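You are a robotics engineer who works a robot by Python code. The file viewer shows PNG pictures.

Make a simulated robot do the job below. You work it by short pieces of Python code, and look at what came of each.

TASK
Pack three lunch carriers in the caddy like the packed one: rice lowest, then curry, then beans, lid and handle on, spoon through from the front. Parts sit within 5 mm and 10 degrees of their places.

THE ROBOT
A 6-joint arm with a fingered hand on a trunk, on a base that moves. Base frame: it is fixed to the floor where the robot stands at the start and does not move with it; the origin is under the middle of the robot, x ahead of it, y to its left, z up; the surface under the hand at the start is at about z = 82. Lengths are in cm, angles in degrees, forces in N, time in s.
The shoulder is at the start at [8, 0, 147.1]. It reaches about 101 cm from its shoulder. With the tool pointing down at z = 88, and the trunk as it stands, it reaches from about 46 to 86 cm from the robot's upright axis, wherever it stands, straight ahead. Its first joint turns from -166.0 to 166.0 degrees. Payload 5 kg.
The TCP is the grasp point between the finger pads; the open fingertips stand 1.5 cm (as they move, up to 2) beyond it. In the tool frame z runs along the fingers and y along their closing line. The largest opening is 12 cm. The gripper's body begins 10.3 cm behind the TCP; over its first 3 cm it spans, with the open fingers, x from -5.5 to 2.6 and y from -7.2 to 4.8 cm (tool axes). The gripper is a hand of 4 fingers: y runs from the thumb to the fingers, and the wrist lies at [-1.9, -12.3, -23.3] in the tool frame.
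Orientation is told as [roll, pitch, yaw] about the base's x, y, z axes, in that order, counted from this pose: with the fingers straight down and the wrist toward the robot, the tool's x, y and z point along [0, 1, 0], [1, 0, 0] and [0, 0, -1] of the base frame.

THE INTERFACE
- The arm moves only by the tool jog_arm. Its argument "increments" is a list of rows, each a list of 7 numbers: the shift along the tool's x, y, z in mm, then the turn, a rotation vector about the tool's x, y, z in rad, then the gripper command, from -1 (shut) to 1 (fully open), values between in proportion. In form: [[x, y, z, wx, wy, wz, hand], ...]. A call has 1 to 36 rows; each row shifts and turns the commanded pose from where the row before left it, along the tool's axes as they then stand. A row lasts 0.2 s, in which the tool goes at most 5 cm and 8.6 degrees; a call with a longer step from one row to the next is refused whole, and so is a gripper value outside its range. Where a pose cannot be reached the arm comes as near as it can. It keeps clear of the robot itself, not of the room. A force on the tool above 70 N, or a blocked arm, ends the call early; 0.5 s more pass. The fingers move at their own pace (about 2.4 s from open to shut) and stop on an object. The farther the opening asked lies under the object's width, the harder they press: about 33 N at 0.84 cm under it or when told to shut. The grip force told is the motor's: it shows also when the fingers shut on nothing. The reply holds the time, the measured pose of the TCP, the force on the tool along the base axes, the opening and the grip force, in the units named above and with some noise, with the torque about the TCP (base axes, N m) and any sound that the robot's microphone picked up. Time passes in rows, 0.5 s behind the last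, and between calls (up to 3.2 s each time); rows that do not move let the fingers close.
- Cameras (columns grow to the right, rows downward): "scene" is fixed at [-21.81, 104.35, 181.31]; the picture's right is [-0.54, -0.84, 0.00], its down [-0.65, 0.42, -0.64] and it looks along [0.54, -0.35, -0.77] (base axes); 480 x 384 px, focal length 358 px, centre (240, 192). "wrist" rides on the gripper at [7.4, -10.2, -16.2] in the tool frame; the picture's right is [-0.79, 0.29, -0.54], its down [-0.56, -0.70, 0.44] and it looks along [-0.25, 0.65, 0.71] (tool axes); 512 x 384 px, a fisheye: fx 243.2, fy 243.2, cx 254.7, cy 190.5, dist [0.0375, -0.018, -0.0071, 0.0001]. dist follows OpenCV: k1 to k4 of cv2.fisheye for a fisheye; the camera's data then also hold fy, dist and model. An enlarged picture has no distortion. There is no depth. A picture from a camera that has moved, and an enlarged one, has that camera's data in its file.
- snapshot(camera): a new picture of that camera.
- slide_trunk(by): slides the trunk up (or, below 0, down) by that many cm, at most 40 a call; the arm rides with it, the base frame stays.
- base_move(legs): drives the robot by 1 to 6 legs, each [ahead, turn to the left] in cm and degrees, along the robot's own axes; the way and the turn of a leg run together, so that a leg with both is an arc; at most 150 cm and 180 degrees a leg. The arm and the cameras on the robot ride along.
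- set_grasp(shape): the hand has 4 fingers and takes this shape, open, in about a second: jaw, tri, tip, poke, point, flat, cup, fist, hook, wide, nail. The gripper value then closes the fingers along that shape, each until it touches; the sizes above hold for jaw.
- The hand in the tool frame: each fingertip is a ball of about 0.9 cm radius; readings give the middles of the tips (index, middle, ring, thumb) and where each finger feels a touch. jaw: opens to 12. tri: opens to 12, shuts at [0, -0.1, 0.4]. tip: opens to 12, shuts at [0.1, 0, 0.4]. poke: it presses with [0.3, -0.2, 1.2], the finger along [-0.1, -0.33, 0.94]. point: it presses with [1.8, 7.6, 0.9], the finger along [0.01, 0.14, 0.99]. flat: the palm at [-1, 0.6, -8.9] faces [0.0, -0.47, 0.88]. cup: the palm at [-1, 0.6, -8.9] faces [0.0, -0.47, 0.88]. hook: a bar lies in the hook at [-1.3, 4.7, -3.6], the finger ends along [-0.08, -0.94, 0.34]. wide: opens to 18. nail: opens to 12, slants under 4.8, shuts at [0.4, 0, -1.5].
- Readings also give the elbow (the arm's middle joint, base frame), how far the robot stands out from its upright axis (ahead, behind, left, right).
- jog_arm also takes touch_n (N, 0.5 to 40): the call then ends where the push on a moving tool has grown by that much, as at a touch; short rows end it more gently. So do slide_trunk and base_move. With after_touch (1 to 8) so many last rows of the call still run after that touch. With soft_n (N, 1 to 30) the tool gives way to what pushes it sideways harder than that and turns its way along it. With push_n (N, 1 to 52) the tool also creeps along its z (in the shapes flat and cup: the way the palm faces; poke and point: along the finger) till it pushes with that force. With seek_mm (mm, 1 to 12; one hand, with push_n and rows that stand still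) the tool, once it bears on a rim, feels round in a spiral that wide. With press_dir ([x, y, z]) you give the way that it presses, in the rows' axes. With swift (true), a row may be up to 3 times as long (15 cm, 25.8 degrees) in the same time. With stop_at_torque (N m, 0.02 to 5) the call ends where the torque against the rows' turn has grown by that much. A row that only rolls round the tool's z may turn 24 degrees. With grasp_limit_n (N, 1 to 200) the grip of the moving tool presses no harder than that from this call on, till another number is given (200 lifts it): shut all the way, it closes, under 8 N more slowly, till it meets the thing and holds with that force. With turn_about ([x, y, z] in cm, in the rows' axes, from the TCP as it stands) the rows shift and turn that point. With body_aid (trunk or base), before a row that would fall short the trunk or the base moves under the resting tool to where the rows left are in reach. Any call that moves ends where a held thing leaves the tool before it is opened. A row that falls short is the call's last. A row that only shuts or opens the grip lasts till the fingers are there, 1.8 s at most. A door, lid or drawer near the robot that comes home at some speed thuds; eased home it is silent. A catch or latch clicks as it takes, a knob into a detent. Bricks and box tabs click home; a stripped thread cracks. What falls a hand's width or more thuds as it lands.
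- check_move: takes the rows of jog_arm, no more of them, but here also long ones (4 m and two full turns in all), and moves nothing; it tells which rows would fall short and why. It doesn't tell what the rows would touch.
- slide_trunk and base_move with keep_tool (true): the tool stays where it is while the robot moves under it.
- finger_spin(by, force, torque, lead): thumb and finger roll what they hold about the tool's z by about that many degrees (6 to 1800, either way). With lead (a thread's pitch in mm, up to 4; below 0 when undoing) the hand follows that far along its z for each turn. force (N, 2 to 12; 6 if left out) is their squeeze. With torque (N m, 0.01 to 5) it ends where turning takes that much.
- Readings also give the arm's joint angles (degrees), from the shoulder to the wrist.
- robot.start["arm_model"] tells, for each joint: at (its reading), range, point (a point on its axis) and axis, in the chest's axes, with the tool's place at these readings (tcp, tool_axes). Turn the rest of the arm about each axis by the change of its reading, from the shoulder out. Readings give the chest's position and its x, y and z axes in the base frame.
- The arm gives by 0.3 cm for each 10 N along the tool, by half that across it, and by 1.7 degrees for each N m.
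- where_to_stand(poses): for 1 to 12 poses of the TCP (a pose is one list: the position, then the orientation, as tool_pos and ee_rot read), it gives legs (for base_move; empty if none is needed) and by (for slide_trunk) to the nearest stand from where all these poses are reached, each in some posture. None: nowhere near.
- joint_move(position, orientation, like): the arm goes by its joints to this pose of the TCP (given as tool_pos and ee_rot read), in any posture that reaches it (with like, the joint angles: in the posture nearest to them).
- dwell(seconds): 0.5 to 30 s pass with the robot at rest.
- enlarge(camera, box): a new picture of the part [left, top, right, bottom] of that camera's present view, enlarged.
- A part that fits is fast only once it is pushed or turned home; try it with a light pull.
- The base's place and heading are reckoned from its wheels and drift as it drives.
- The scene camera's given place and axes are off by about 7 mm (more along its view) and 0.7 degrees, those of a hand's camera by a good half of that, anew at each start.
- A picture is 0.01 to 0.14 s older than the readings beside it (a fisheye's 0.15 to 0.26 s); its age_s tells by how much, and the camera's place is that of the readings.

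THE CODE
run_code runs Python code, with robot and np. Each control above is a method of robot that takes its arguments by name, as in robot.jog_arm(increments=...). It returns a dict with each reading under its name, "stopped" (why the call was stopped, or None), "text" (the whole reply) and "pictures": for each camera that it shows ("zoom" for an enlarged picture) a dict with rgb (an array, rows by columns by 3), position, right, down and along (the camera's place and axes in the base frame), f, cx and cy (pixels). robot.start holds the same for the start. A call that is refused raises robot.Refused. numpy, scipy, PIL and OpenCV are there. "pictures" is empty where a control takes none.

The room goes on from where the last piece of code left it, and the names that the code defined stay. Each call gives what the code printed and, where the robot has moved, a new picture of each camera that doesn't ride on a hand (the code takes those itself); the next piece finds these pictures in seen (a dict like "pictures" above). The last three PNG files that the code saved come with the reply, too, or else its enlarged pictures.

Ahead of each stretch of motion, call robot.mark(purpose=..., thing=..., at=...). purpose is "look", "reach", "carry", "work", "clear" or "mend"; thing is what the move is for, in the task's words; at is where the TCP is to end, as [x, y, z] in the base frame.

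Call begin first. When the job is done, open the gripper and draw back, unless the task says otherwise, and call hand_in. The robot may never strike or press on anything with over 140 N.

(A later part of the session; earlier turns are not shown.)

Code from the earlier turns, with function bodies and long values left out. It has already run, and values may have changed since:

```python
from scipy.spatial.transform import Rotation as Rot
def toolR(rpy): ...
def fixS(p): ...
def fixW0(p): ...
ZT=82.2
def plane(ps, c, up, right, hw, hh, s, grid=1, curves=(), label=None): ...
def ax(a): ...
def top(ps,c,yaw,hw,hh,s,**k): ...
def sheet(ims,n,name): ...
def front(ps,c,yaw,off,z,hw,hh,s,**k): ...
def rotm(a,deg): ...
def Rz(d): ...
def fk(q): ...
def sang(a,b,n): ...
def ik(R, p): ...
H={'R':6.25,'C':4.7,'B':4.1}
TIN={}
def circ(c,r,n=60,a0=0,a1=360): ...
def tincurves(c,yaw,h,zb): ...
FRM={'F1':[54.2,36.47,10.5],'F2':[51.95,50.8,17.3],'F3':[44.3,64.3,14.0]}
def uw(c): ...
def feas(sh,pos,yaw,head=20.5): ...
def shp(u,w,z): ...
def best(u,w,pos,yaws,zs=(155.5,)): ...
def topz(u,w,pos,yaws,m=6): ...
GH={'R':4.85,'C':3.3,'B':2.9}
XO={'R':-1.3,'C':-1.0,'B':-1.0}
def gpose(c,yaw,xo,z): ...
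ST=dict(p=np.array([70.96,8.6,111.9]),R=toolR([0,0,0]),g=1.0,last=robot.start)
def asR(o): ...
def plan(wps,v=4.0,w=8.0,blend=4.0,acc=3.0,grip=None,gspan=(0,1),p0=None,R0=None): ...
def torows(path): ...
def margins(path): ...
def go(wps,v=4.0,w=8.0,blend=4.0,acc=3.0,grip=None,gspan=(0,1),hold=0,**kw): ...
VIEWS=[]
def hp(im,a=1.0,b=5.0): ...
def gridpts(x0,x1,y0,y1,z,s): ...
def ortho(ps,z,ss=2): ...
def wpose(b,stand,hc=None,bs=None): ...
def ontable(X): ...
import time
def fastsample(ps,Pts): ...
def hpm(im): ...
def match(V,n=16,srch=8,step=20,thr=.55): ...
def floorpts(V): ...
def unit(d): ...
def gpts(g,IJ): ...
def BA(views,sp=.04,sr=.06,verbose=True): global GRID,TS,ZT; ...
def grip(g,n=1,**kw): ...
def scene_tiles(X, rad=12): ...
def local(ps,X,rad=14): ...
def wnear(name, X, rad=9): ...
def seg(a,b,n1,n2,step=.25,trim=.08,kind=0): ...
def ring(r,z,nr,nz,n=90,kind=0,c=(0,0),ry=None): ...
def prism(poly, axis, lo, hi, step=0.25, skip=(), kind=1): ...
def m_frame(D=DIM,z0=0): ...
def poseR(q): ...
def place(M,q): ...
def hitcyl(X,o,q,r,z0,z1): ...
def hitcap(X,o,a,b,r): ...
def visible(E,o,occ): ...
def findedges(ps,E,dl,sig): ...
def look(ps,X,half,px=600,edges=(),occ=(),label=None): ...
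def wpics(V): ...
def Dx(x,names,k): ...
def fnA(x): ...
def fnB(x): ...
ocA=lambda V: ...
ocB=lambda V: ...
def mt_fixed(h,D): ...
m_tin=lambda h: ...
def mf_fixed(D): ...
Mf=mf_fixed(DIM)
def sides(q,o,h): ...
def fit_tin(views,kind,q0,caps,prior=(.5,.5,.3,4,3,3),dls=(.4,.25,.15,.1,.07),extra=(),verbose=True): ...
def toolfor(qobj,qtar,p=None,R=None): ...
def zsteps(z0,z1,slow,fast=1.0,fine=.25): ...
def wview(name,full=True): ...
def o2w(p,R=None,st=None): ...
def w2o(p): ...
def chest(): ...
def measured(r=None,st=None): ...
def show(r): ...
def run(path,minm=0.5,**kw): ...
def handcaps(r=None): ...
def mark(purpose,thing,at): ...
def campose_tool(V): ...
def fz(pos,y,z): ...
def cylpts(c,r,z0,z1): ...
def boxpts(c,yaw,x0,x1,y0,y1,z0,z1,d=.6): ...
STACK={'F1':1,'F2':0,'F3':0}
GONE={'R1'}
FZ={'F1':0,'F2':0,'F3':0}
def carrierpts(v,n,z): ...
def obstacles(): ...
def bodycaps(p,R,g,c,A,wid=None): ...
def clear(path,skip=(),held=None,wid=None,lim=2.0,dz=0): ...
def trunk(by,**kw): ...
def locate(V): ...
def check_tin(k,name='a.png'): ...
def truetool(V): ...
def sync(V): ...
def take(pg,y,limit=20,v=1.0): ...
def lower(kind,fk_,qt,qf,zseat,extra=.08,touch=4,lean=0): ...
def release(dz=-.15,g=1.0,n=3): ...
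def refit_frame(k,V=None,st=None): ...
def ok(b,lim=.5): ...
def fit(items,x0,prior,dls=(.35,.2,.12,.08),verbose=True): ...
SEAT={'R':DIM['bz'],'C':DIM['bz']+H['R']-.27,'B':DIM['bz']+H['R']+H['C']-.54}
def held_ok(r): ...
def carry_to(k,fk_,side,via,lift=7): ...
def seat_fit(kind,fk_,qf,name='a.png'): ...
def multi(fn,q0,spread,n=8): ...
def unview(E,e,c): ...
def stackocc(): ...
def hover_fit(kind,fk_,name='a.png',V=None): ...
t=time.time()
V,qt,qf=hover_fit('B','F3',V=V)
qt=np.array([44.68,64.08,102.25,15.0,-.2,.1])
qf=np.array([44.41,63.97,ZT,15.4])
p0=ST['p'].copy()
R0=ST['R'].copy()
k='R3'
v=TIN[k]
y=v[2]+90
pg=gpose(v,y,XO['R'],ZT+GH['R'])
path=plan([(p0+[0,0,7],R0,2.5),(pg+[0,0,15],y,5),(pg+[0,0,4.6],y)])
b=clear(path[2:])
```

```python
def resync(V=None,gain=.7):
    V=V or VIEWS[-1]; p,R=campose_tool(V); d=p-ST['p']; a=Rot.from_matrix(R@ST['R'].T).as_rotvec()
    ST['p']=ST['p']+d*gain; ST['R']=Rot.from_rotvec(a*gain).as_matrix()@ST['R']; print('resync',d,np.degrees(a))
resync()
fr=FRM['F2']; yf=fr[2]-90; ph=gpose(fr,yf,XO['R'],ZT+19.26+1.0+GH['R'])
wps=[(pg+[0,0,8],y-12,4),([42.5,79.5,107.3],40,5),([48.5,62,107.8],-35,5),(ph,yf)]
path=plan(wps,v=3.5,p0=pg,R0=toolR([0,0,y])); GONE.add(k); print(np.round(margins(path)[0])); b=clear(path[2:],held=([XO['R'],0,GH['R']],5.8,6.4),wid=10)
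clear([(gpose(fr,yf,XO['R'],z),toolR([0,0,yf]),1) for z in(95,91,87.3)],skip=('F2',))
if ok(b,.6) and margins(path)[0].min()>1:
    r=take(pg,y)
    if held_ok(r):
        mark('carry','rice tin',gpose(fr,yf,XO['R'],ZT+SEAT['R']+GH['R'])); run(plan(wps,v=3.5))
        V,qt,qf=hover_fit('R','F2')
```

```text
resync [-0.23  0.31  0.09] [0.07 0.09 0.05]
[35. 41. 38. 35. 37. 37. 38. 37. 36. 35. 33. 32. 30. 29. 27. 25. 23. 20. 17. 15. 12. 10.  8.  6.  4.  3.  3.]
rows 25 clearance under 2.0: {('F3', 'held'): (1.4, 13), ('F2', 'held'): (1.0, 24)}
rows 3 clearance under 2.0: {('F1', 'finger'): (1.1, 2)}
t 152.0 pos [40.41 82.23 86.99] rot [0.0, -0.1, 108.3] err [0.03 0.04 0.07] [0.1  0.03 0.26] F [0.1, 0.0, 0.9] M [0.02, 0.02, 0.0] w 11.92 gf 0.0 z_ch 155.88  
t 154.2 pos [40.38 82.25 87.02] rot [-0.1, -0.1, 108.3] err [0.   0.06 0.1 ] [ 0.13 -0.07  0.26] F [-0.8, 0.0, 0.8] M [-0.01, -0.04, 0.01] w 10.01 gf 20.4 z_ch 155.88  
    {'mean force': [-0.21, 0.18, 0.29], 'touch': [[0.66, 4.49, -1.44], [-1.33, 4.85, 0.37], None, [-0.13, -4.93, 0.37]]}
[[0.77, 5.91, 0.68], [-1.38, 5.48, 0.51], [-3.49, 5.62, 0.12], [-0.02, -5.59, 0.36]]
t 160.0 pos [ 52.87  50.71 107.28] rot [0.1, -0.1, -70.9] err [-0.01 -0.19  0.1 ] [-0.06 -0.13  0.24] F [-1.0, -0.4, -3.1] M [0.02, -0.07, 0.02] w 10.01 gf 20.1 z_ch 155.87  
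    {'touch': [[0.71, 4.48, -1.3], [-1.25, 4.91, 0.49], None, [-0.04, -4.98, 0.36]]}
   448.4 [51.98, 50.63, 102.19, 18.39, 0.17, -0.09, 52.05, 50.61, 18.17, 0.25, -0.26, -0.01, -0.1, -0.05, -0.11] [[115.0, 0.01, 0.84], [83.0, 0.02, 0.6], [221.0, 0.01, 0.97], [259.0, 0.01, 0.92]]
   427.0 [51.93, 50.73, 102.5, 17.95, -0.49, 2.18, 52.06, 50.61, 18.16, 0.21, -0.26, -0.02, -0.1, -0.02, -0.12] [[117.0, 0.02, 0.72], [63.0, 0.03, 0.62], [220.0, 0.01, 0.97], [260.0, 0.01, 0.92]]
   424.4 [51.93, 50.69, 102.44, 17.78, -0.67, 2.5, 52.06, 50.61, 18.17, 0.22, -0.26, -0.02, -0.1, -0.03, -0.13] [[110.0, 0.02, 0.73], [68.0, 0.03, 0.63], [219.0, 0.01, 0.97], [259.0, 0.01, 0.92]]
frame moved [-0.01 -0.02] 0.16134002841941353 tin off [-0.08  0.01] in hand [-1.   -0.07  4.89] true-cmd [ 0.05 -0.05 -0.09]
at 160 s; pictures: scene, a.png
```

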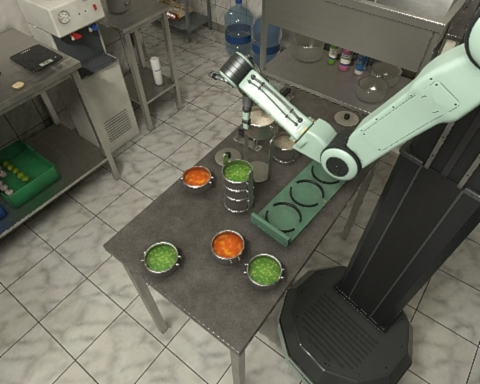

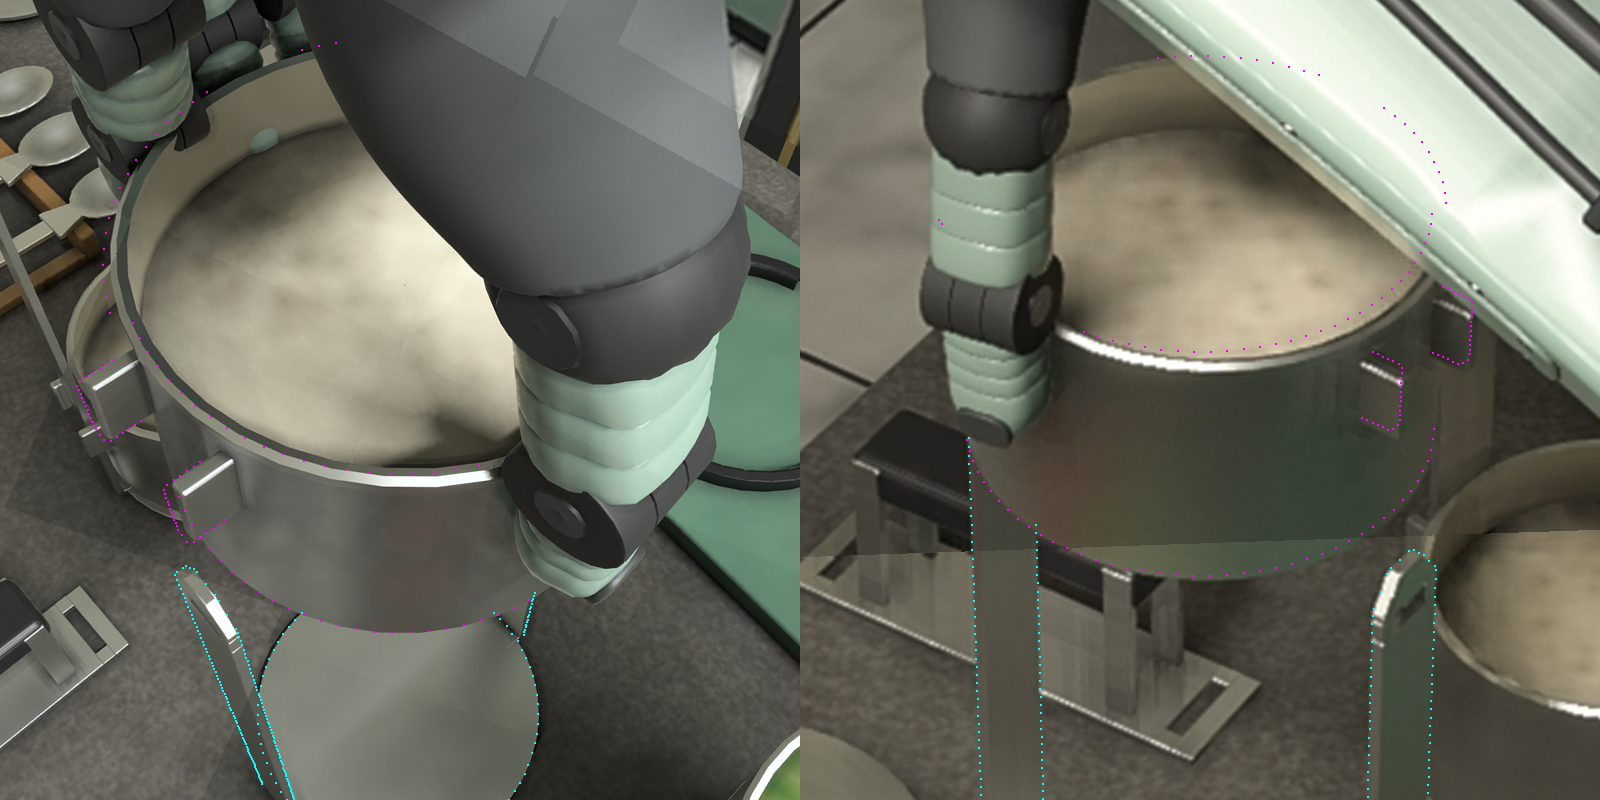

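```python
def armcaps():
    p,R=measured(); c,A=chest(); return [(a,b,r-.5) for n,a,b,r in bodycaps(p,R,1,c,A) if n in('forearm','elbow','upper','flange')]
def hitcap(X,o,a,b,r):
    d=unit(o-X); t=np.r_[np.arange(.1,25,.25),np.arange(25,70,1.5)]; t=t[t<np.linalg.norm(o-X[0])-1] if len(X) else t
    Pp=X[:,None]+d[:,None]*t[None,:,None]-a; ab=b-a; s=np.clip(Pp@ab/(ab@ab),0,1)
    return (np.linalg.norm(Pp-s[...,None]*ab,axis=-1)<r).any(1)
def multi(fn,starts):
    res=[]
    for s0 in starts:
        q=fn(np.array(s0,float)); res.append((sum(a[0]*a[2] for a in fit.q),q,fit.q))
    res.sort(key=lambda a:-a[0])
    for a in res[:3]: print('  ',round(a[0],1),np.round(a[1],2).tolist(),np.round(a[2],2).tolist())
    return res[0][1]
def hover_fit(kind,fk_,name='a.png',V=None):
    V=V or wview(kind+fk_+'hover'); V.pop('e',None); fr=FRM[fk_]; st=scene_tiles([fr[0],fr[1],99],13); caps=handcaps(); ac=armcaps(); p,R=truetool(V); wp=wpics(V); cw=wp[0]['position']; h=H[kind]; M=m_tin(h)
    starts=[]
    for lean in(0,1.5,3,4.5):
        for dx in(0,-.2):
            rv=-R[:,1]*lean*np.sign(np.cross(R[:,1],[0,0,1])@R[:,0]); c=p+R@[XO[kind]+dx+np.radians(lean)*GH[kind],0,GH[kind]+.05]; starts.append([c[0],c[1],c[2],fr[2],rv[0],rv[1]])
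    q=multi(lambda q:fit_tin([(wp,1)],kind,q,caps,prior=(.3,.3,.15,3,2,2),dls=(.25,.15,.1,.07),verbose=False),starts)
    tin=lambda x,o:np.vstack([place(M,x[:6]),sides(x[:6],o,h)]); frm=lambda x:place(Mf,np.array([x[6],x[7],ZT,x[8]]))
    oT=lambda x:caps+[(x[:6],4.85,.55,h-.05)]; oF=lambda x:caps+[(x[:6],5.0,.4,h)]+stackocc()
    its=[(wp,lambda x:unview(tin(x,cw),x[9:],cw),oT,1),(st,lambda x:tin(x,st[0]['position']),lambda x:oT(x)+ac,.7),(wp,lambda x:unview(frm(x),x[9:],cw),oF,1),(st,frm,lambda x:oF(x)+ac,.7)]
    x=fit(its,list(q)+[fr[0],fr[1],fr[2],0,0,0,0,0,0],[.5,.5,.3,4,3,3,.3,.3,2,.1,.1,.1,.1,.1,.1],dls=(.25,.18,.12,.1,.07))
    V['e']=np.r_[np.radians(x[9:12]),x[12:]]; wp=wpics(V); qt=x[:6]; qf=np.array([x[6],x[7],ZT,x[8]]); p,R=truetool(V)
    sheet([look(ps,qt[:3]+[0,0,1],8.5,800,[place(M,qt),place(Mf,qf)],oT(x)+stackocc()) for ps in(wp,st)],2,name)
    print('frame moved',qf[:2]-fr[:2],qf[3]-fr[2],'tin off',qt[:2]-qf[:2],'in hand',R.T@(qt[:3]-p),'true-cmd',p-ST['p']); return V,qt,qf
V,qt,qf=hover_fit('R','F2',V=V)
```

```text
117.0 [52.03, 50.59, 102.35, 19.08, 0.18, -1.52] [[129.0, 0.01, 0.91]]
   115.0 [52.03, 50.58, 102.29, 18.95, 0.26, -1.53] [[125.0, 0.01, 0.92]]
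   113.0 [52.03, 50.57, 102.27, 18.93, 0.29, -1.56] [[125.0, 0.01, 0.9]]
fit [52.03, 50.6, 102.12, 18.99, 0.46, -1.82, 52.06, 50.61, 18.16, 0.25, -0.26, 0.0, -0.1, -0.05, -0.08] n=126 med=0.008 in=0.90; n=67 med=0.020 in=0.85; n=221 med=0.008 in=0.96; n=267 med=0.009 in=0.90;
frame moved [-0.01 -0.03] 0.15282539213554003 tin off [-0.03 -0.01] in hand [-0.96 -0.03  4.99] true-cmd [ 0.06 -0.05 -0.06]
at 160 s; pictures: a.png
```

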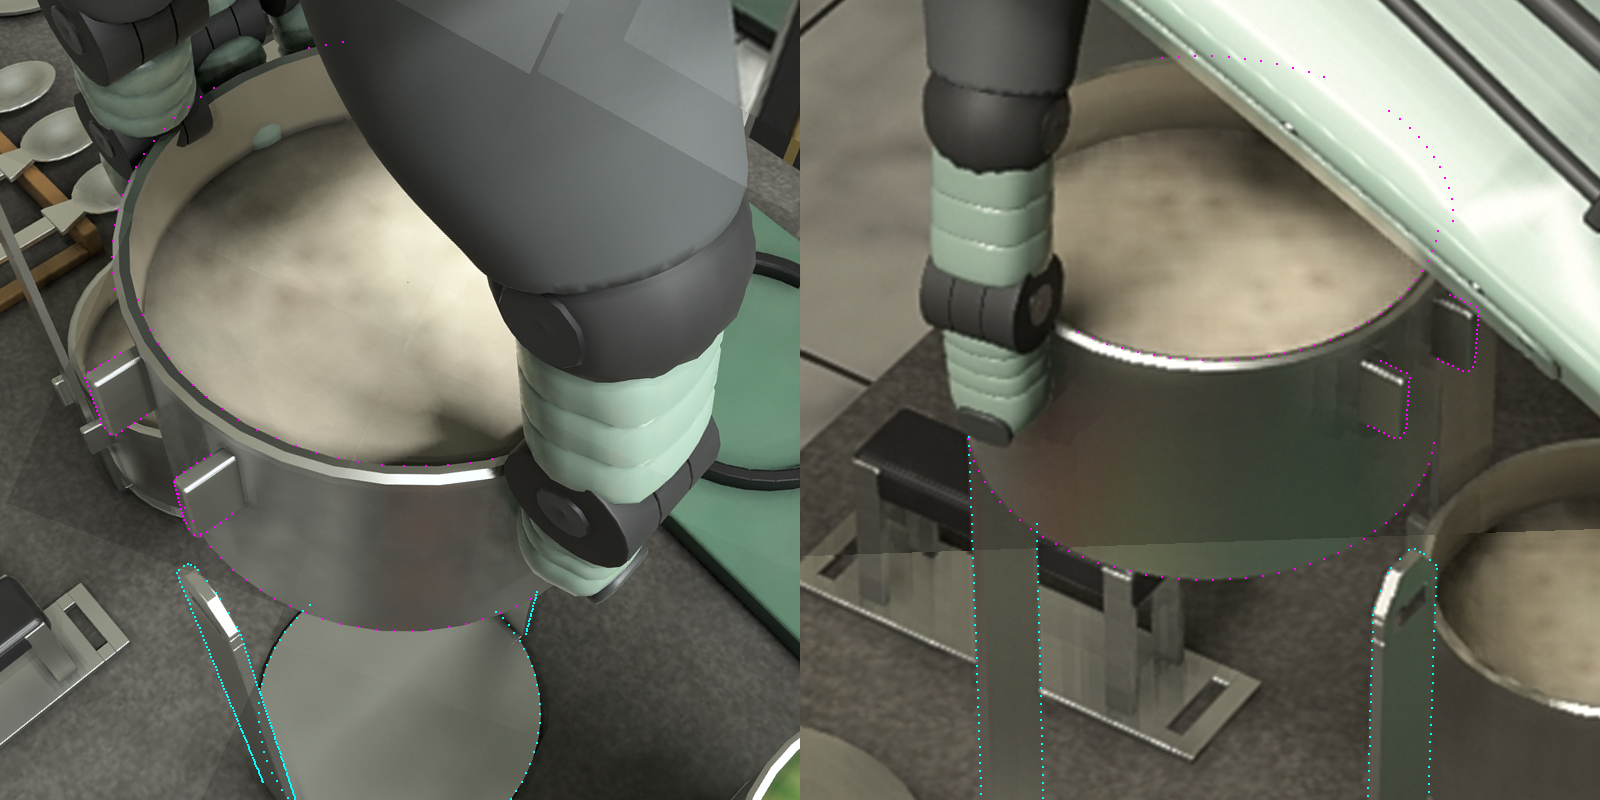

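```python
qt[3]-=.5
r=lower('R','F2',qt,qf,ZT+SEAT['R'],extra=.25,touch=5)
q=seat_fit('R','F2',qf)
```

```text
rows 11 clearance under 1.0: {}
t 170.1 pos [53.22 51.05 87.36] rot [-1.7, 0.2, -71.0] err [0. 0. 0.] [0. 0. 0.] F [-0.6, 0.1, -1.9] M [-0.03, -0.03, -0.02] w 10.03 gf 19.7 z_ch 155.87 STOP stopped in row 29: the force on the tool changed by as much as was asked; the commanded pose now lies on the row's line, as far along as the tool got
    {'touch': [[0.66, 4.43, -1.35], [-1.26, 5.04, 0.47], None, [-0.15, -4.94, 0.43]], 'stopped in row 29': "the force on the tool changed by as much as was asked; the commanded pose now lies on the row's line, as far along as the tool got"}
view RF2down 57 5 [-0.   -0.04 -0.02] [-0.02  0.05 -0.07]
fit [52.11, 50.77, 82.35, 19.06, 0.95, -0.23] n=62 med=0.011 in=0.69; n=75 med=0.013 in=0.92;
over seat -0.04265709560610431 off axis [0.06 0.16]
at 170 s; pictures: scene, a.png
```

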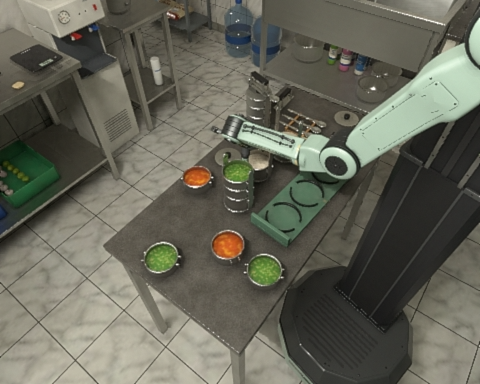

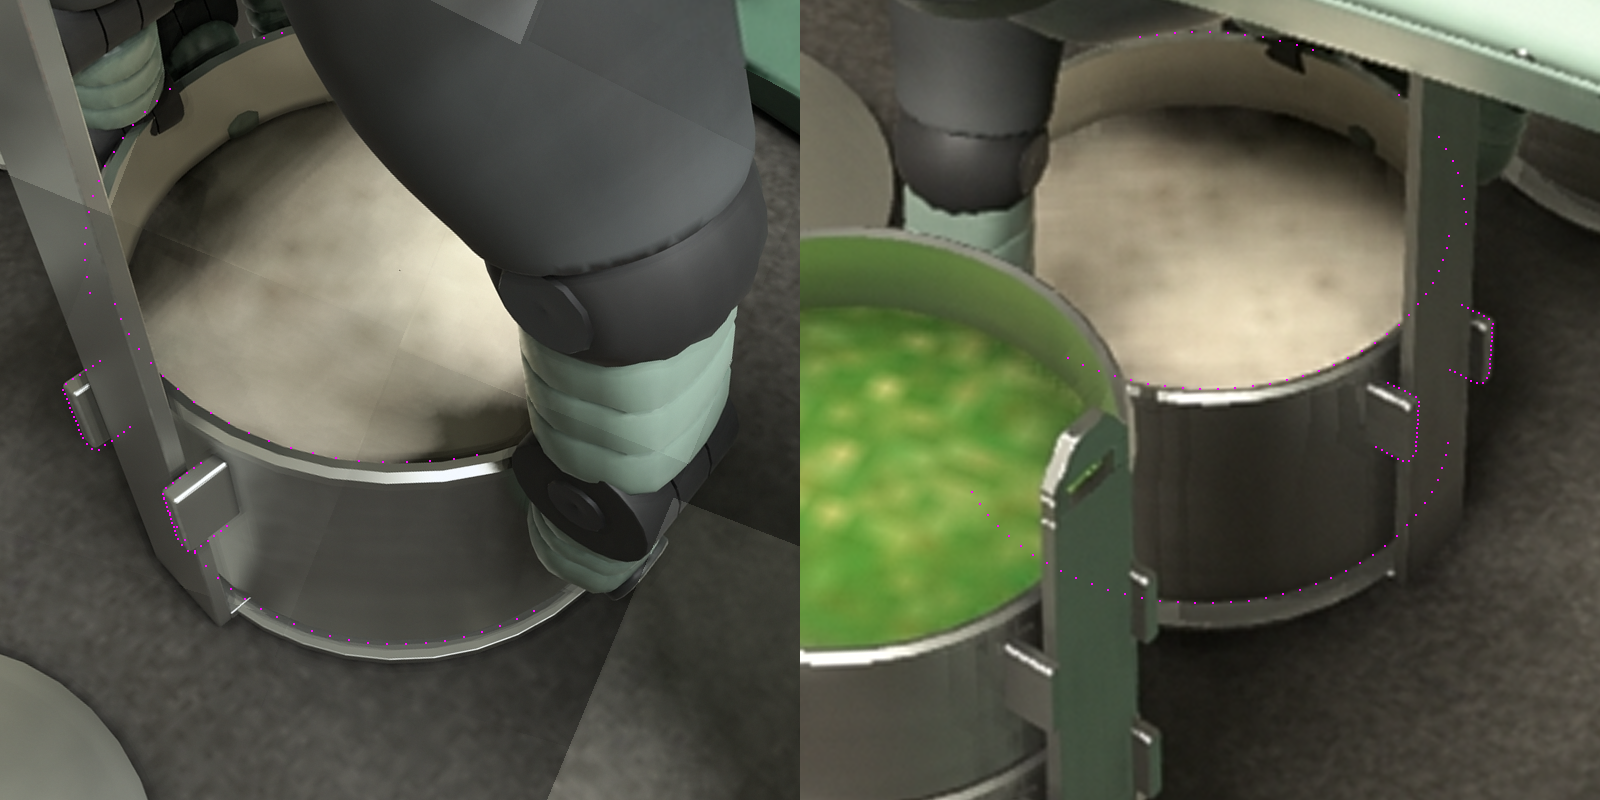

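```python
resync(gain=1)
p0=ST['p'].copy(); R0=ST['R'].copy()
mark('clear','rice tin',p0+[0,0,16]); release(-.06); STACK['F2']=1; FRM['F2']=[qf[0],qf[1],qf[3]]
k='C2'; v=TIN[k]; y=v[2]-90; pg=gpose(v,y,XO['C'],ZT+GH['C'])
path=plan([(np.r_[p0[:2],105],R0,3),([40,66,105.5],-80,4),(pg+[0,0,15],y+4,5),(pg+[0,0,4.6],y)]); b=clear(path[3:]); print(np.round(margins(path)[0]))
clear([(pg,toolR([0,0,y]),1)],skip=(k,))
if ok(b) and margins(path)[0].min()>1:
    mark('reach','curry tin',pg); run(path); q=check_tin(k)
```

```text
resync [-0.09 -0.12  0.02] [ 0.03  0.02 -0.11]
t 175.7 pos [53.14 51.07 87.3 ] rot [-1.6, 0.2, -71.0] err [ 0.01  0.14 -0.02] [-0.   -0.11  0.11] F [0.7, 0.0, -0.2] M [0.02, 0.0, 0.0] w 11.2 gf 0.0 z_ch 155.88  
    {'mean force': [0.02, -0.07, 0.0]}
rows 16 clearance under 2.0: {('F3', 'finger'): (1.4, 8)}
[ 27.  24.  19.  14.   9.   4.  -0.  -4.  -8. -11. -14. -16. -18. -19. -17. -12.  -6.  -3.  -2.]
rows 1 clearance under 2.0: {}
at 176 s; pictures: scene
```

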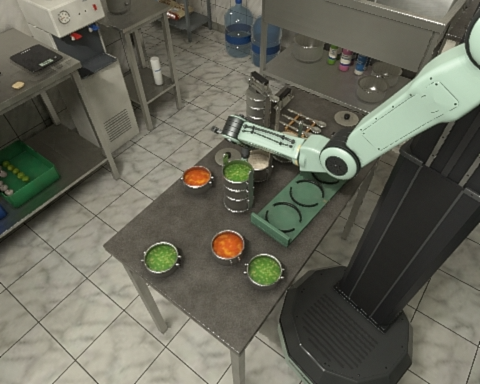

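```python
OFF=15; y=v[2]-90+OFF; pg=gpose(v,y,XO['C'],ZT+GH['C'])
path=plan([(np.r_[p0[:2],105.5],R0,3),([41,65,105.8],-48,4),(pg+[0,0,15],-56,5),(pg+[0,0,4.6],y)]); b=clear(path[3:]); print(np.round(margins(path)[0]))
clear([(pg,toolR([0,0,y]),1)],skip=(k,))
fr=FRM['F1']=[54.29,36.13,10.9]; yf=fr[2]-90+OFF
pl=[(gpose(fr,yf,XO['C'],z),toolR([0,0,yf]),1) for z in(105,98,95,ZT+SEAT['C']+GH['C'])]; clear(pl); print(margins(pl)[0])
if ok(b) and margins(path)[0].min()>1:
    mark('reach','curry tin',pg); run(path); q=check_tin(k)
```

```text
rows 17 clearance under 2.0: {('F3', 'finger'): (1.1, 9)}
[27. 24. 19. 14.  9.  4.  3.  3.  2.  2.  1. -1. -3. -5. -5. -6. -4. -2. -0.  0.]
rows 1 clearance under 2.0: {}
rows 4 clearance under 2.0: {('F1', 'finger'): (1.8, 3), ('F1', 'palm'): (1.0, 3)}
[17.7  26.89 30.95 35.35]
at 176 s; pictures: none, as the robot has not moved
```

```python
y=v[2]+90; pg=gpose(v,y,XO['C'],ZT+GH['C'])
path=plan([(np.r_[p0[:2],105.5],R0,2.5),([41,65,106.3],0,4),(pg+[0,0,15],60,5),(pg+[0,0,4.6],y)]); b=clear(path[3:]); print(np.round(margins(path)[0]))
b2=clear([(pg,toolR([0,0,y]),1)],skip=(k,))
if ok(b) and ok(b2) and margins(path)[0].min()>1:
    mark('reach','curry tin',pg); run(path); q=check_tin(k)
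```

```text
rows 24 clearance under 2.0: {}
[27. 24. 19. 14.  9.  4.  6.  8. 11. 13. 16. 18. 20. 23. 26. 25. 25. 25. 25. 26. 27. 29. 32. 39. 45. 47. 48.]
rows 1 clearance under 2.0: {}
t 181.4 pos [27.8  77.8  90.21] rot [0.2, 0.1, 83.2] err [-0.06  0.03  0.14] [-0.07  0.21 -0.05] F [-0.3, -0.6, -0.2] M [0.0, 0.04, -0.02] w 11.2 gf 0.1 z_ch 155.88  
view C2pre 121 4 [-0.08  0.09 -0.03] [ 0.05 -0.1  -0.05]
fit [28.54, 77.68, 82.06, -7.55, -0.0, 0.01] n=138 med=0.009 in=0.88; n=166 med=0.011 in=0.90;
C2 moved [-0.  0.] 0.06242828795773647
at 185 s; pictures: scene, a.png
```

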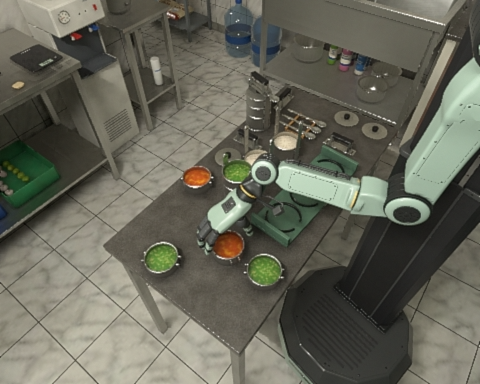

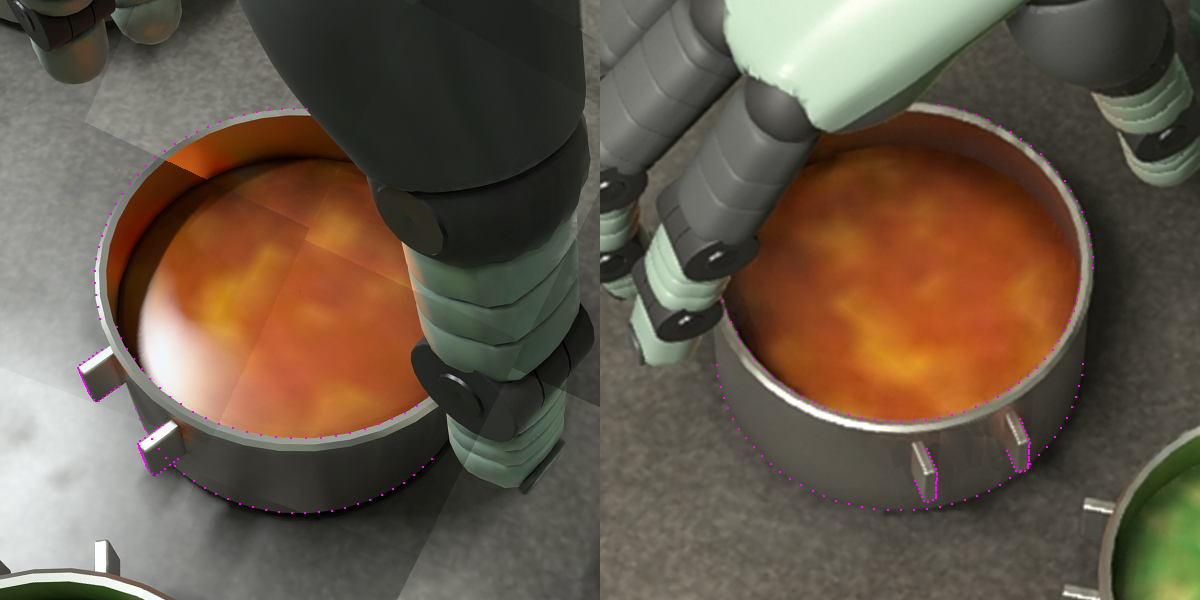

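```python
def pick_carry(k,pg,y,fk_,side,via,lift=8,dyaw=0,tr=0):
    kind=k[0]; fr=FRM[fk_]; yf=fr[2]+side; ph=gpose(fr,yf,XO[kind],ZT+19.26+1.0+GH[kind])
    pa=pg+[0,0,tr]; wps=([(pa+[0,0,lift],y+dyaw,3.5)] if lift else [])+[(np.r_[a[0],a[1],ph[2]+a[2]],a[3],a[4]) for a in via]+[(ph,yf)]
    GONE.add(k); save_last=ST['last']; L=dict(save_last); L['chest position']=list(np.array(L['chest position'])+[0,0,tr]); ST['last']=L
    path=plan(wps,v=3.5,p0=pa,R0=toolR([0,0,y])); m=margins(path)[0]; print(np.round(m)); b=clear(path[2:],held=([XO[kind],0,GH[kind]],5.8,H[kind]),wid=10)
    b2=clear([(gpose(fr,yf,XO[kind],z),toolR([0,0,yf]),1) for z in(100,ZT+SEAT[kind]+GH[kind])],skip=(fk_,)); ST['last']=save_last
    if not(ok(b,.6) and ok(b2) and m.min()>1): GONE.discard(k); raise RuntimeError('plan refused, nothing moved')
    r=take(pg,y)
    if not held_ok(r): raise RuntimeError('grip doubtful')
    mark('carry',{'R':'rice tin','C':'curry tin','B':'beans tin'}[kind],gpose(fr,yf,XO[kind],ZT+SEAT[kind]+GH[kind]))
    if tr: trunk(min(tr,r['trunk travel left (down, up)'][1]-.03))
    run(plan(wps,v=3.5)); return hover_fit(kind,fk_)
resync(gain=.5)
V,qt,qf=pick_carry(k,pg,y,'F1',-90,[(31,72,.6,35,5),(46,47,.8,-45,5)],dyaw=-10)
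```

```text
resync [-0.16  0.15  0.14] [ 0.11  0.14 -0.16]
[54. 53. 48. 41. 36. 31. 26. 22. 19. 18. 17. 18. 18. 19. 20. 21. 19. 16. 14. 13. 12. 11. 10. 10. 10.]
rows 23 clearance under 2.0: {('F3', 'held'): (1.6, 8), ('F2', 'held'): (1.5, 18), ('F1', 'held'): (1.0, 21)}
rows 2 clearance under 2.0: {}
t 189.3 pos [28.02 77.89 85.53] rot [0.2, -0.1, 83.1] err [0.16 0.12 0.06] [ 0.13  0.18 -0.15] F [0.2, 0.1, -0.6] M [0.04, 0.0, 0.03] w 11.2 gf 0.0 z_ch 155.88  
t 191.2 pos [27.99 77.85 85.52] rot [0.2, -0.1, 83.2] err [0.13 0.08 0.05] [ 0.13  0.18 -0.05] F [0.1, 0.3, 1.0] M [-0.09, 0.0, 0.04] w 9.1 gf 20.2 z_ch 155.88  
    {'mean force': [-0.07, -0.27, 0.09], 'touch': [[0.68, 4.68, 0.54], [-1.21, 4.83, 0.54], [-3.16, 4.35, -0.03], [-0.15, -4.93, 0.23]]}
[[0.8, 5.31, 0.49], [-1.42, 5.44, 0.52], [-3.53, 4.85, -0.02], [0.05, -5.73, 0.41]]
t 196.7 pos [ 55.1   36.36 105.74] rot [0.1, -0.2, -78.3] err [0.12 0.09 0.01] [-0.18 -0.14 -0.05] F [-0.7, -0.2, -2.7] M [-0.04, -0.03, -0.02] w 9.01 gf 20.1 z_ch 155.88  
    {'touch': [[0.73, 4.67, 0.51], [-1.46, 4.72, 0.48], [-3.2, 4.34, -0.02], [-0.19, -4.97, 0.28]]}
   117.0 [54.3, 36.41, 102.28, 11.76, -0.06, -0.09] [[123.0, 0.0, 0.95]]
   115.0 [54.3, 36.41, 102.28, 11.76, -0.08, -0.07] [[123.0, 0.0, 0.93]]
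   115.0 [54.3, 36.41, 102.29, 11.77, -0.06, -0.07] [[123.0, 0.0, 0.93]]
fit [54.3, 36.38, 102.35, 11.8, -0.13, -0.08, 54.29, 36.11, 10.97, -0.01, -0.0, 0.0, -0.0, -0.02, 0.05] n=123 med=0.001 in=0.93; n=40 med=0.020 in=0.88; n=183 med=0.007 in=0.97; n=249 med=0.011 in=0.91;
frame moved [ 0.   -0.02] 0.07314943667169693 tin off [0.   0.28] in hand [-0.74 -0.06  3.4 ] true-cmd [0.06 0.21 0.02]
at 197 s; pictures: scene, a.png
```

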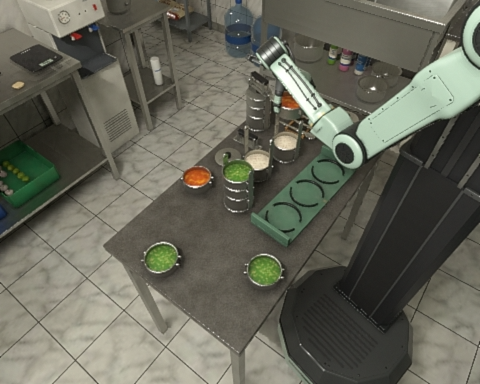

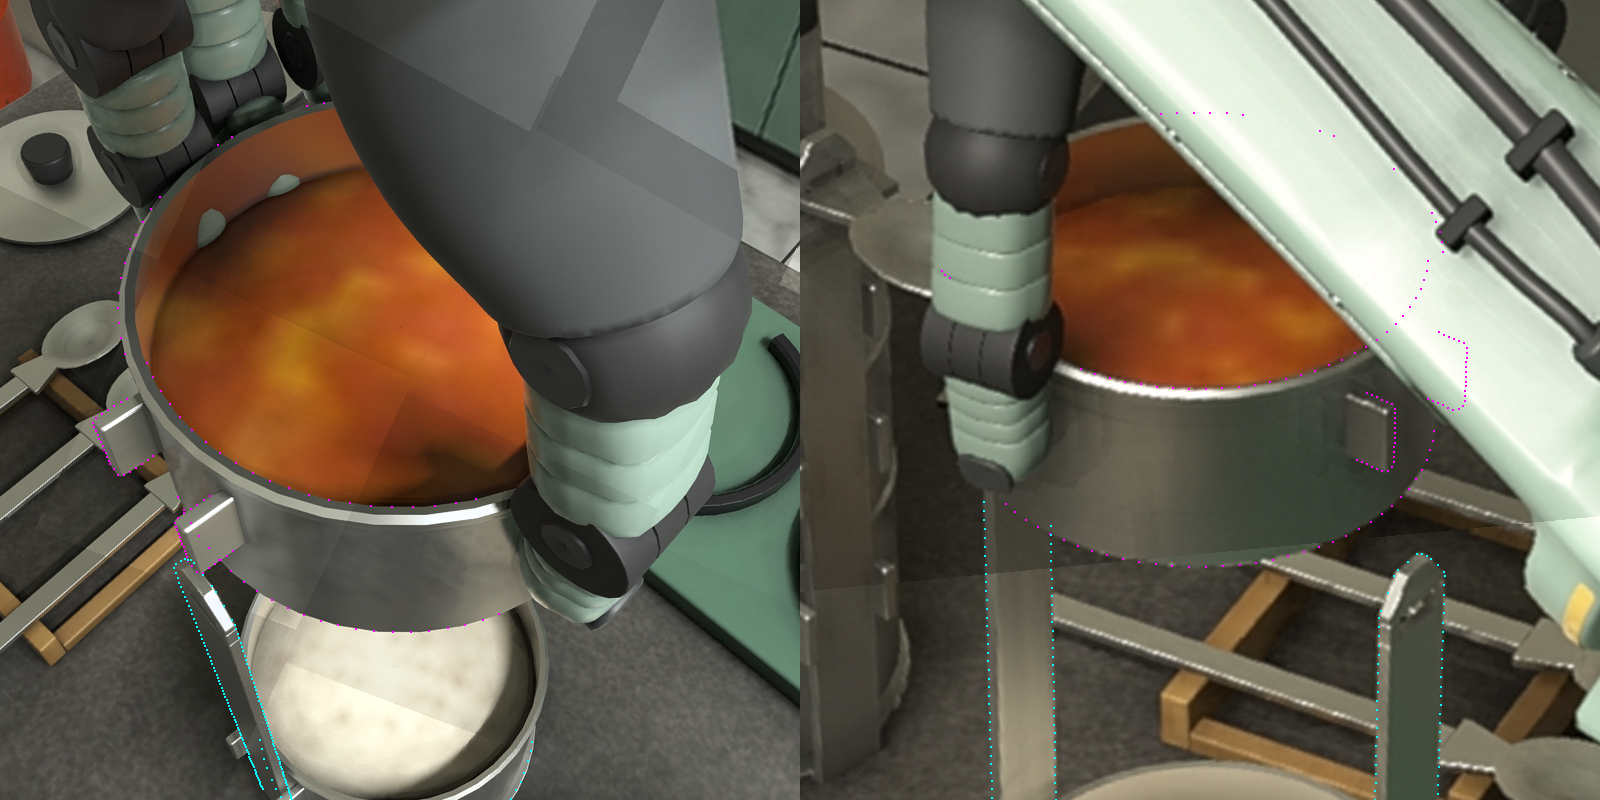

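```python
def put(kind,fk_,qt,qf):
    qt=qt.copy(); qt[3]-=.7
    r=lower(kind,fk_,qt,qf,ZT+SEAT[kind],extra=.25,touch=5)
    q=seat_fit(kind,fk_,qf,'b.png'); dz=q[2]-ZT-SEAT[kind]
    if r['stopped']: resync(gain=1)
    if not(-.25<dz<.06 and np.abs(q[4:6]).max()<1.6): raise RuntimeError('not seated for sure')
    mark('clear',{'R':'rice tin','C':'curry tin','B':'beans tin'}[kind],np.r_[ST['p'][:2],105.5]); release(-.05)
    STACK[fk_]+=1; FRM[fk_]=[qf[0],qf[1],qf[3]]
def reach_tin(k,side,via,tr=0,up=105.3):
    v=TIN[k]; y=v[2]+side; pg=gpose(v,y,XO[k[0]],ZT+GH[k[0]]); p0=ST['p'].copy()
    path=plan([(np.r_[p0[:2],up],ST['R'],2.5)]+via+[(pg+[0,0,4.6+tr],y)]); b=clear(path[3:]); m=margins(path)[0]; print(np.round(m))
    b2=clear([(pg,toolR([0,0,y]),1),(pg+[0,0,4.6],toolR([0,0,y]),1)],skip=(k,),dz=-tr); m2=margins([(pg+[0,0,tr],toolR([0,0,y]),1)])[0]; print(m2)
    if not(ok(b) and ok(b2) and m.min()>1 and m2.min()>3): raise RuntimeError('plan refused, nothing moved')
    mark('reach',{'R':'rice tin','C':'curry tin','B':'beans tin'}[k[0]],pg); run(path)
    if tr: trunk(-tr)
    q=check_tin(k); return pg,y,q
put('C','F1',qt,qf)
k='C1'; pg,y,q=reach_tin(k,-90,[([59,58,105.6],-55,4),([58.7,72.5,103],-45,4)],tr=6.5)
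```

```text
rows 9 clearance under 1.0: {('F1', 'palm'): (0.5, 8)}
t 203.7 pos [55.17 36.03 91.73] rot [-0.2, 0.0, -78.3] err [0.19 0.06 0.16] [-0.16  0.12  0.07] F [-0.1, -0.3, 2.2] M [-0.06, 0.01, -0.02] w 8.88 gf 19.9 z_ch 155.88  
    {'touch': [[0.53, 4.59, 0.57], [-1.41, 4.88, 0.4], [-3.14, 4.32, 0.08], [-0.23, -5.03, 0.25]]}
view CF1down 80 3 [ 0.03  0.02 -0.04] [-0.1  -0.08 -0.08]
fit [54.3, 36.11, 88.5, 11.03, 0.3, -0.72] n=60 med=0.018 in=0.78; n=80 med=0.027 in=0.59;
over seat 0.06743408504726567 off axis [0.   0.01]
Traceback (most recent call last):
  File "code59", line 18, in <module>
    put('C','F1',qt,qf)
    ~~~^^^^^^^^^^^^^^^^
  File "code59", line 7, in put
    if not(-.25<dz<.06 and np.abs(q[4:6]).max()<1.6): raise RuntimeError('not seated for sure')
                                                      ^^^^^^^^^^^^^^^^^^^^^^^^^^^^^^^^^^^^^^^^^
RuntimeError: not seated for sure
at 204 s; pictures: scene, b.png
```

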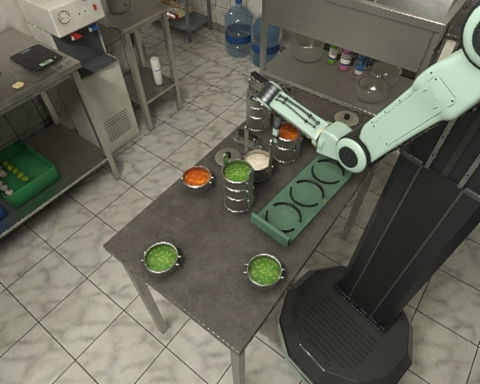

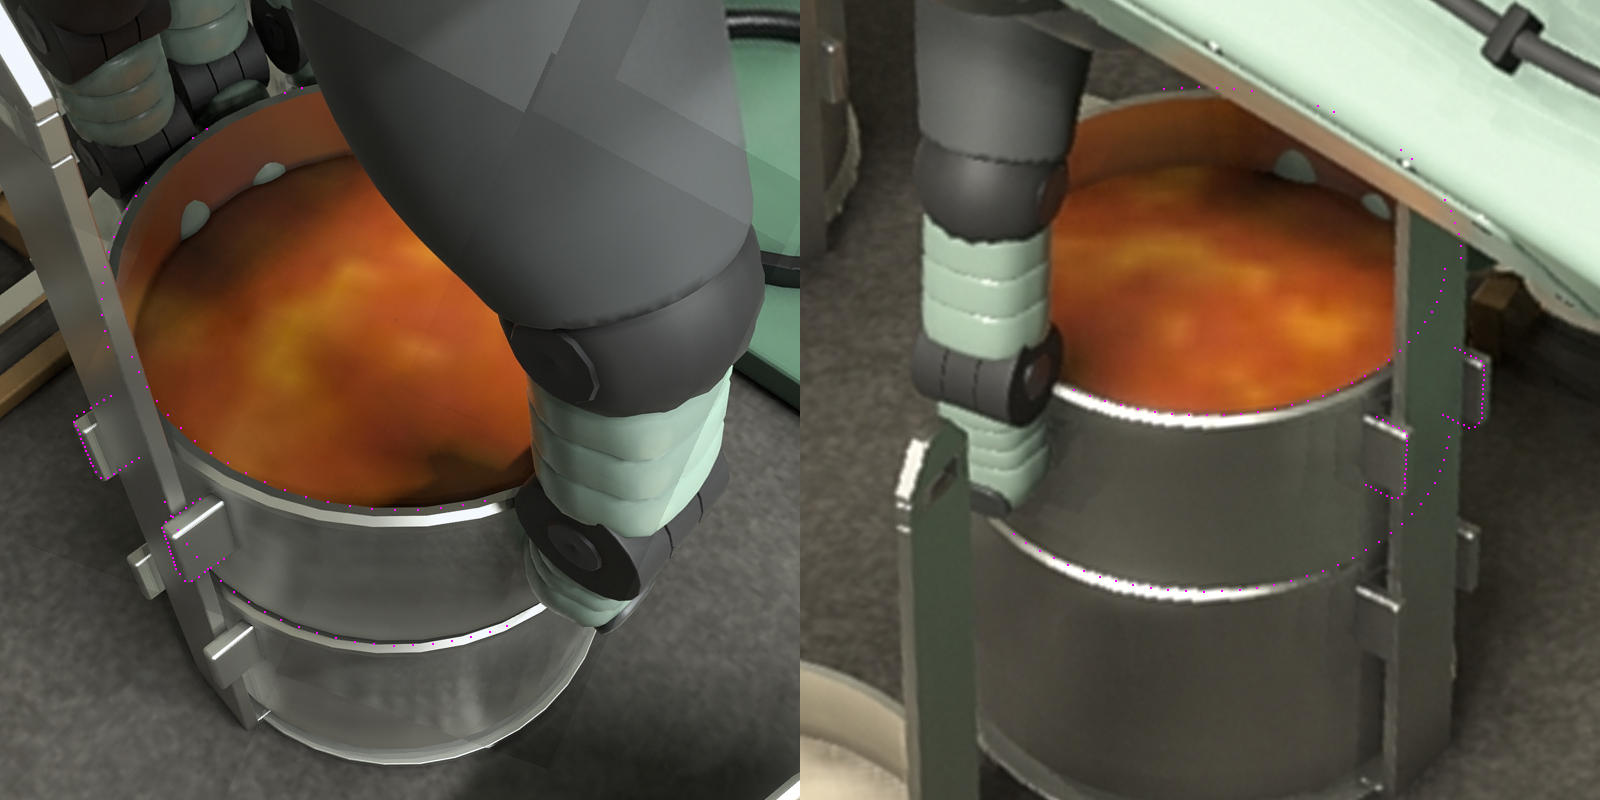

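```python
NAME={'R':'rice tin','C':'curry tin','B':'beans tin'}
def letgo(kind,fk_,qf):
    mark('clear',NAME[kind],np.r_[ST['p'][:2],105.5]); release(0); STACK[fk_]+=1; FRM[fk_]=[qf[0],qf[1],qf[3]]
def put(kind,fk_,qt,qf,V):
    qt=qt.copy(); qt[3]-=.7; p,R=truetool(V); inh=R.T@(qt[:3]-p); dzv=p[2]-campose_tool(V)[0][2]
    r=lower(kind,fk_,qt,qf,ZT+SEAT[kind],extra=.25,touch=5)
    q=seat_fit(kind,fk_,qf,'b.png'); p,R=campose_tool(VIEWS[-1]); dz=(p+R@inh)[2]+dzv-ZT-SEAT[kind]; print('by hand height',dz)
    if r['stopped']: resync(gain=1)
    if not(-.35<dz<.08 and (r['stopped'] or r['ft_force'][2]>-1)): raise RuntimeError('not seated for sure')
    letgo(kind,fk_,qf)
letgo('C','F1',qf)
k='C1'; pg,y,q=reach_tin(k,-90,[([59,58,105.6],-55,4),([58.7,72.5,103],-45,4)],tr=6.5)
```

```text
t 209.4 pos [55.07 36.06 91.61] rot [-0.3, 0.1, -78.3] err [0.09 0.08 0.04] [-0.09  0.23  0.07] F [-0.3, 0.4, -0.9] M [-0.02, 0.04, 0.0] w 11.52 gf 0.1 z_ch 155.88  
    {'mean force': [-0.02, 0.01, 0.14]}
rows 14 clearance under 2.0: {}
[27. 24. 20. 15. 10. 11. 11. 12. 13. 15. 16. 18. 20. 23. 28. 31. 30.]
rows 2 clearance under 2.0: {}
[16.06]
t 213.3 pos [58.74 73.02 96.52] rot [0.0, -0.2, -43.5] err [ 0.01 -0.02 -0.05] [-0.14 -0.14  0.05] F [0.6, 0.3, 0.4] M [0.02, -0.01, 0.01] w 11.52 gf 0.0 z_ch 155.88  
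t 214.6 pos [58.81 72.92 90.14] rot [0.0, -0.2, -43.5] err [ 0.08 -0.11 -0.11] [-0.14 -0.14  0.05] F [0.0, -0.3, -0.1] M [0.0, -0.02, -0.03] w 11.52 gf 0.0 z_ch 149.56  
view C1pre 35 16 [-0.02 -0.13  0.07] [0.06 0.06 0.14]
fit [58.25, 72.54, 82.06, 45.66, 0.0, 0.0] n=145 med=0.009 in=0.97; n=194 med=0.011 in=0.87;
C1 moved [0.01 0.01] 0.06576924088379599
at 215 s; pictures: scene, a.png
```

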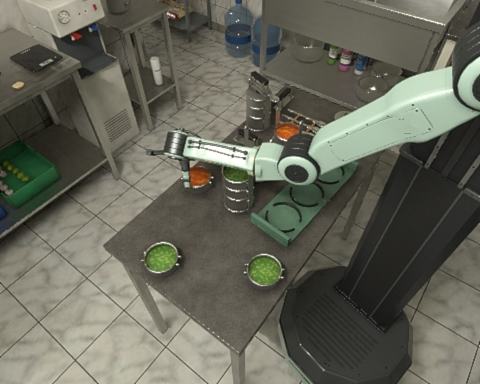

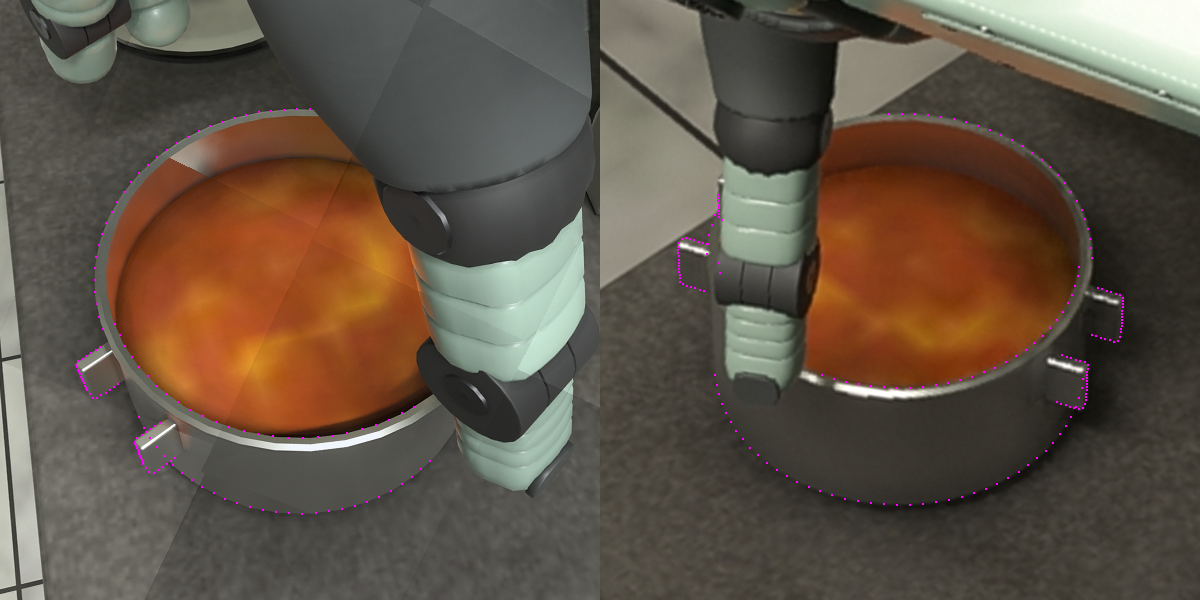

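```python
V,qt,qf=pick_carry(k,pg,y,'F2',-90,[(58.5,68,.5,-48,5)],lift=0,tr=6.5)
```

```text
[18. 25. 31. 26. 22. 18. 14. 11.  9.  7.  5.  5.  4.]
rows 11 clearance under 2.0: {('F3', 'held'): (1.6, 5), ('F2', 'held'): (1.0, 9)}
rows 2 clearance under 2.0: {('F1', 'finger'): (1.2, 1)}
t 217.1 pos [58.72 73.   85.31] rot [0.0, -0.2, -43.5] err [-0.01 -0.04 -0.16] [-0.14 -0.14  0.05] F [0.7, -0.1, -0.1] M [-0.04, 0.0, -0.01] w 11.52 gf 0.0 z_ch 149.56  
t 218.9 pos [58.69 73.02 85.32] rot [0.0, -0.1, -43.5] err [-0.04 -0.02 -0.15] [-0.07 -0.07  0.05] F [0.5, 1.6, -0.5] M [0.01, 0.04, 0.03] w 9.31 gf 20.4 z_ch 149.56  
    {'mean force': [-0.18, 0.12, 0.08], 'touch': [[0.75, 4.9, 0.52], [-1.22, 5.03, 0.57], [-3.21, 4.52, 0.04], [-0.13, -4.84, 0.39]]}
[[0.86, 5.48, 0.5], [-1.38, 5.65, 0.53], [-3.6, 5.19, 0.01], [0.07, -5.52, 0.38]]
t 220.3 pos [58.82 73.03 91.76] rot [0.0, -0.2, -43.5] err [0.09 0.   0.15] [-0.14 -0.14  0.05] F [-0.6, -0.3, -2.8] M [0.04, 0.0, -0.01] w 9.4 gf 20.3 z_ch 155.7  
    {'touch': [[0.55, 4.9, 0.47], [-1.3, 4.94, 0.55], [-3.32, 4.47, 0.01], [-0.03, -4.92, 0.27]]}
t 223.2 pos [ 52.82  50.85 105.89] rot [-0.4, 0.0, -70.9] err [0.09 0.03 0.16] [-0.12  0.38  0.08] F [0.9, 0.3, -3.5] M [0.03, -0.05, 0.03] w 9.41 gf 19.9 z_ch 155.7  
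    {'touch': [[0.57, 4.9, 0.5], [-1.27, 5.03, 0.51], [-3.27, 4.48, -0.02], [-0.11, -4.9, 0.32]]}
   110.0 [52.11, 50.44, 102.51, 18.23, 0.06, 0.12] [[118.0, 0.01, 0.93]]
   110.0 [52.11, 50.43, 102.51, 18.22, 0.05, 0.09] [[119.0, 0.01, 0.92]]
   95.0 [52.15, 50.41, 102.4, 18.8, 0.26, -1.73] [[110.0, 0.01, 0.86]]
fit [52.2, 50.48, 102.52, 18.41, 0.03, -0.0, 52.22, 50.51, 18.79, 0.15, -0.11, 0.06, 0.04, 0.02, 0.03] n=118 med=0.009 in=0.97; n=51 med=0.016 in=0.88; n=169 med=0.009 in=0.96; n=232 med=0.011 in=0.92;
frame moved [ 0.16 -0.09] 0.6239591259505168 tin off [-0.02 -0.03] in hand [-0.73  0.16  3.25] true-cmd [0.13 0.04 0.04]
at 223 s; pictures: scene, a.png
```

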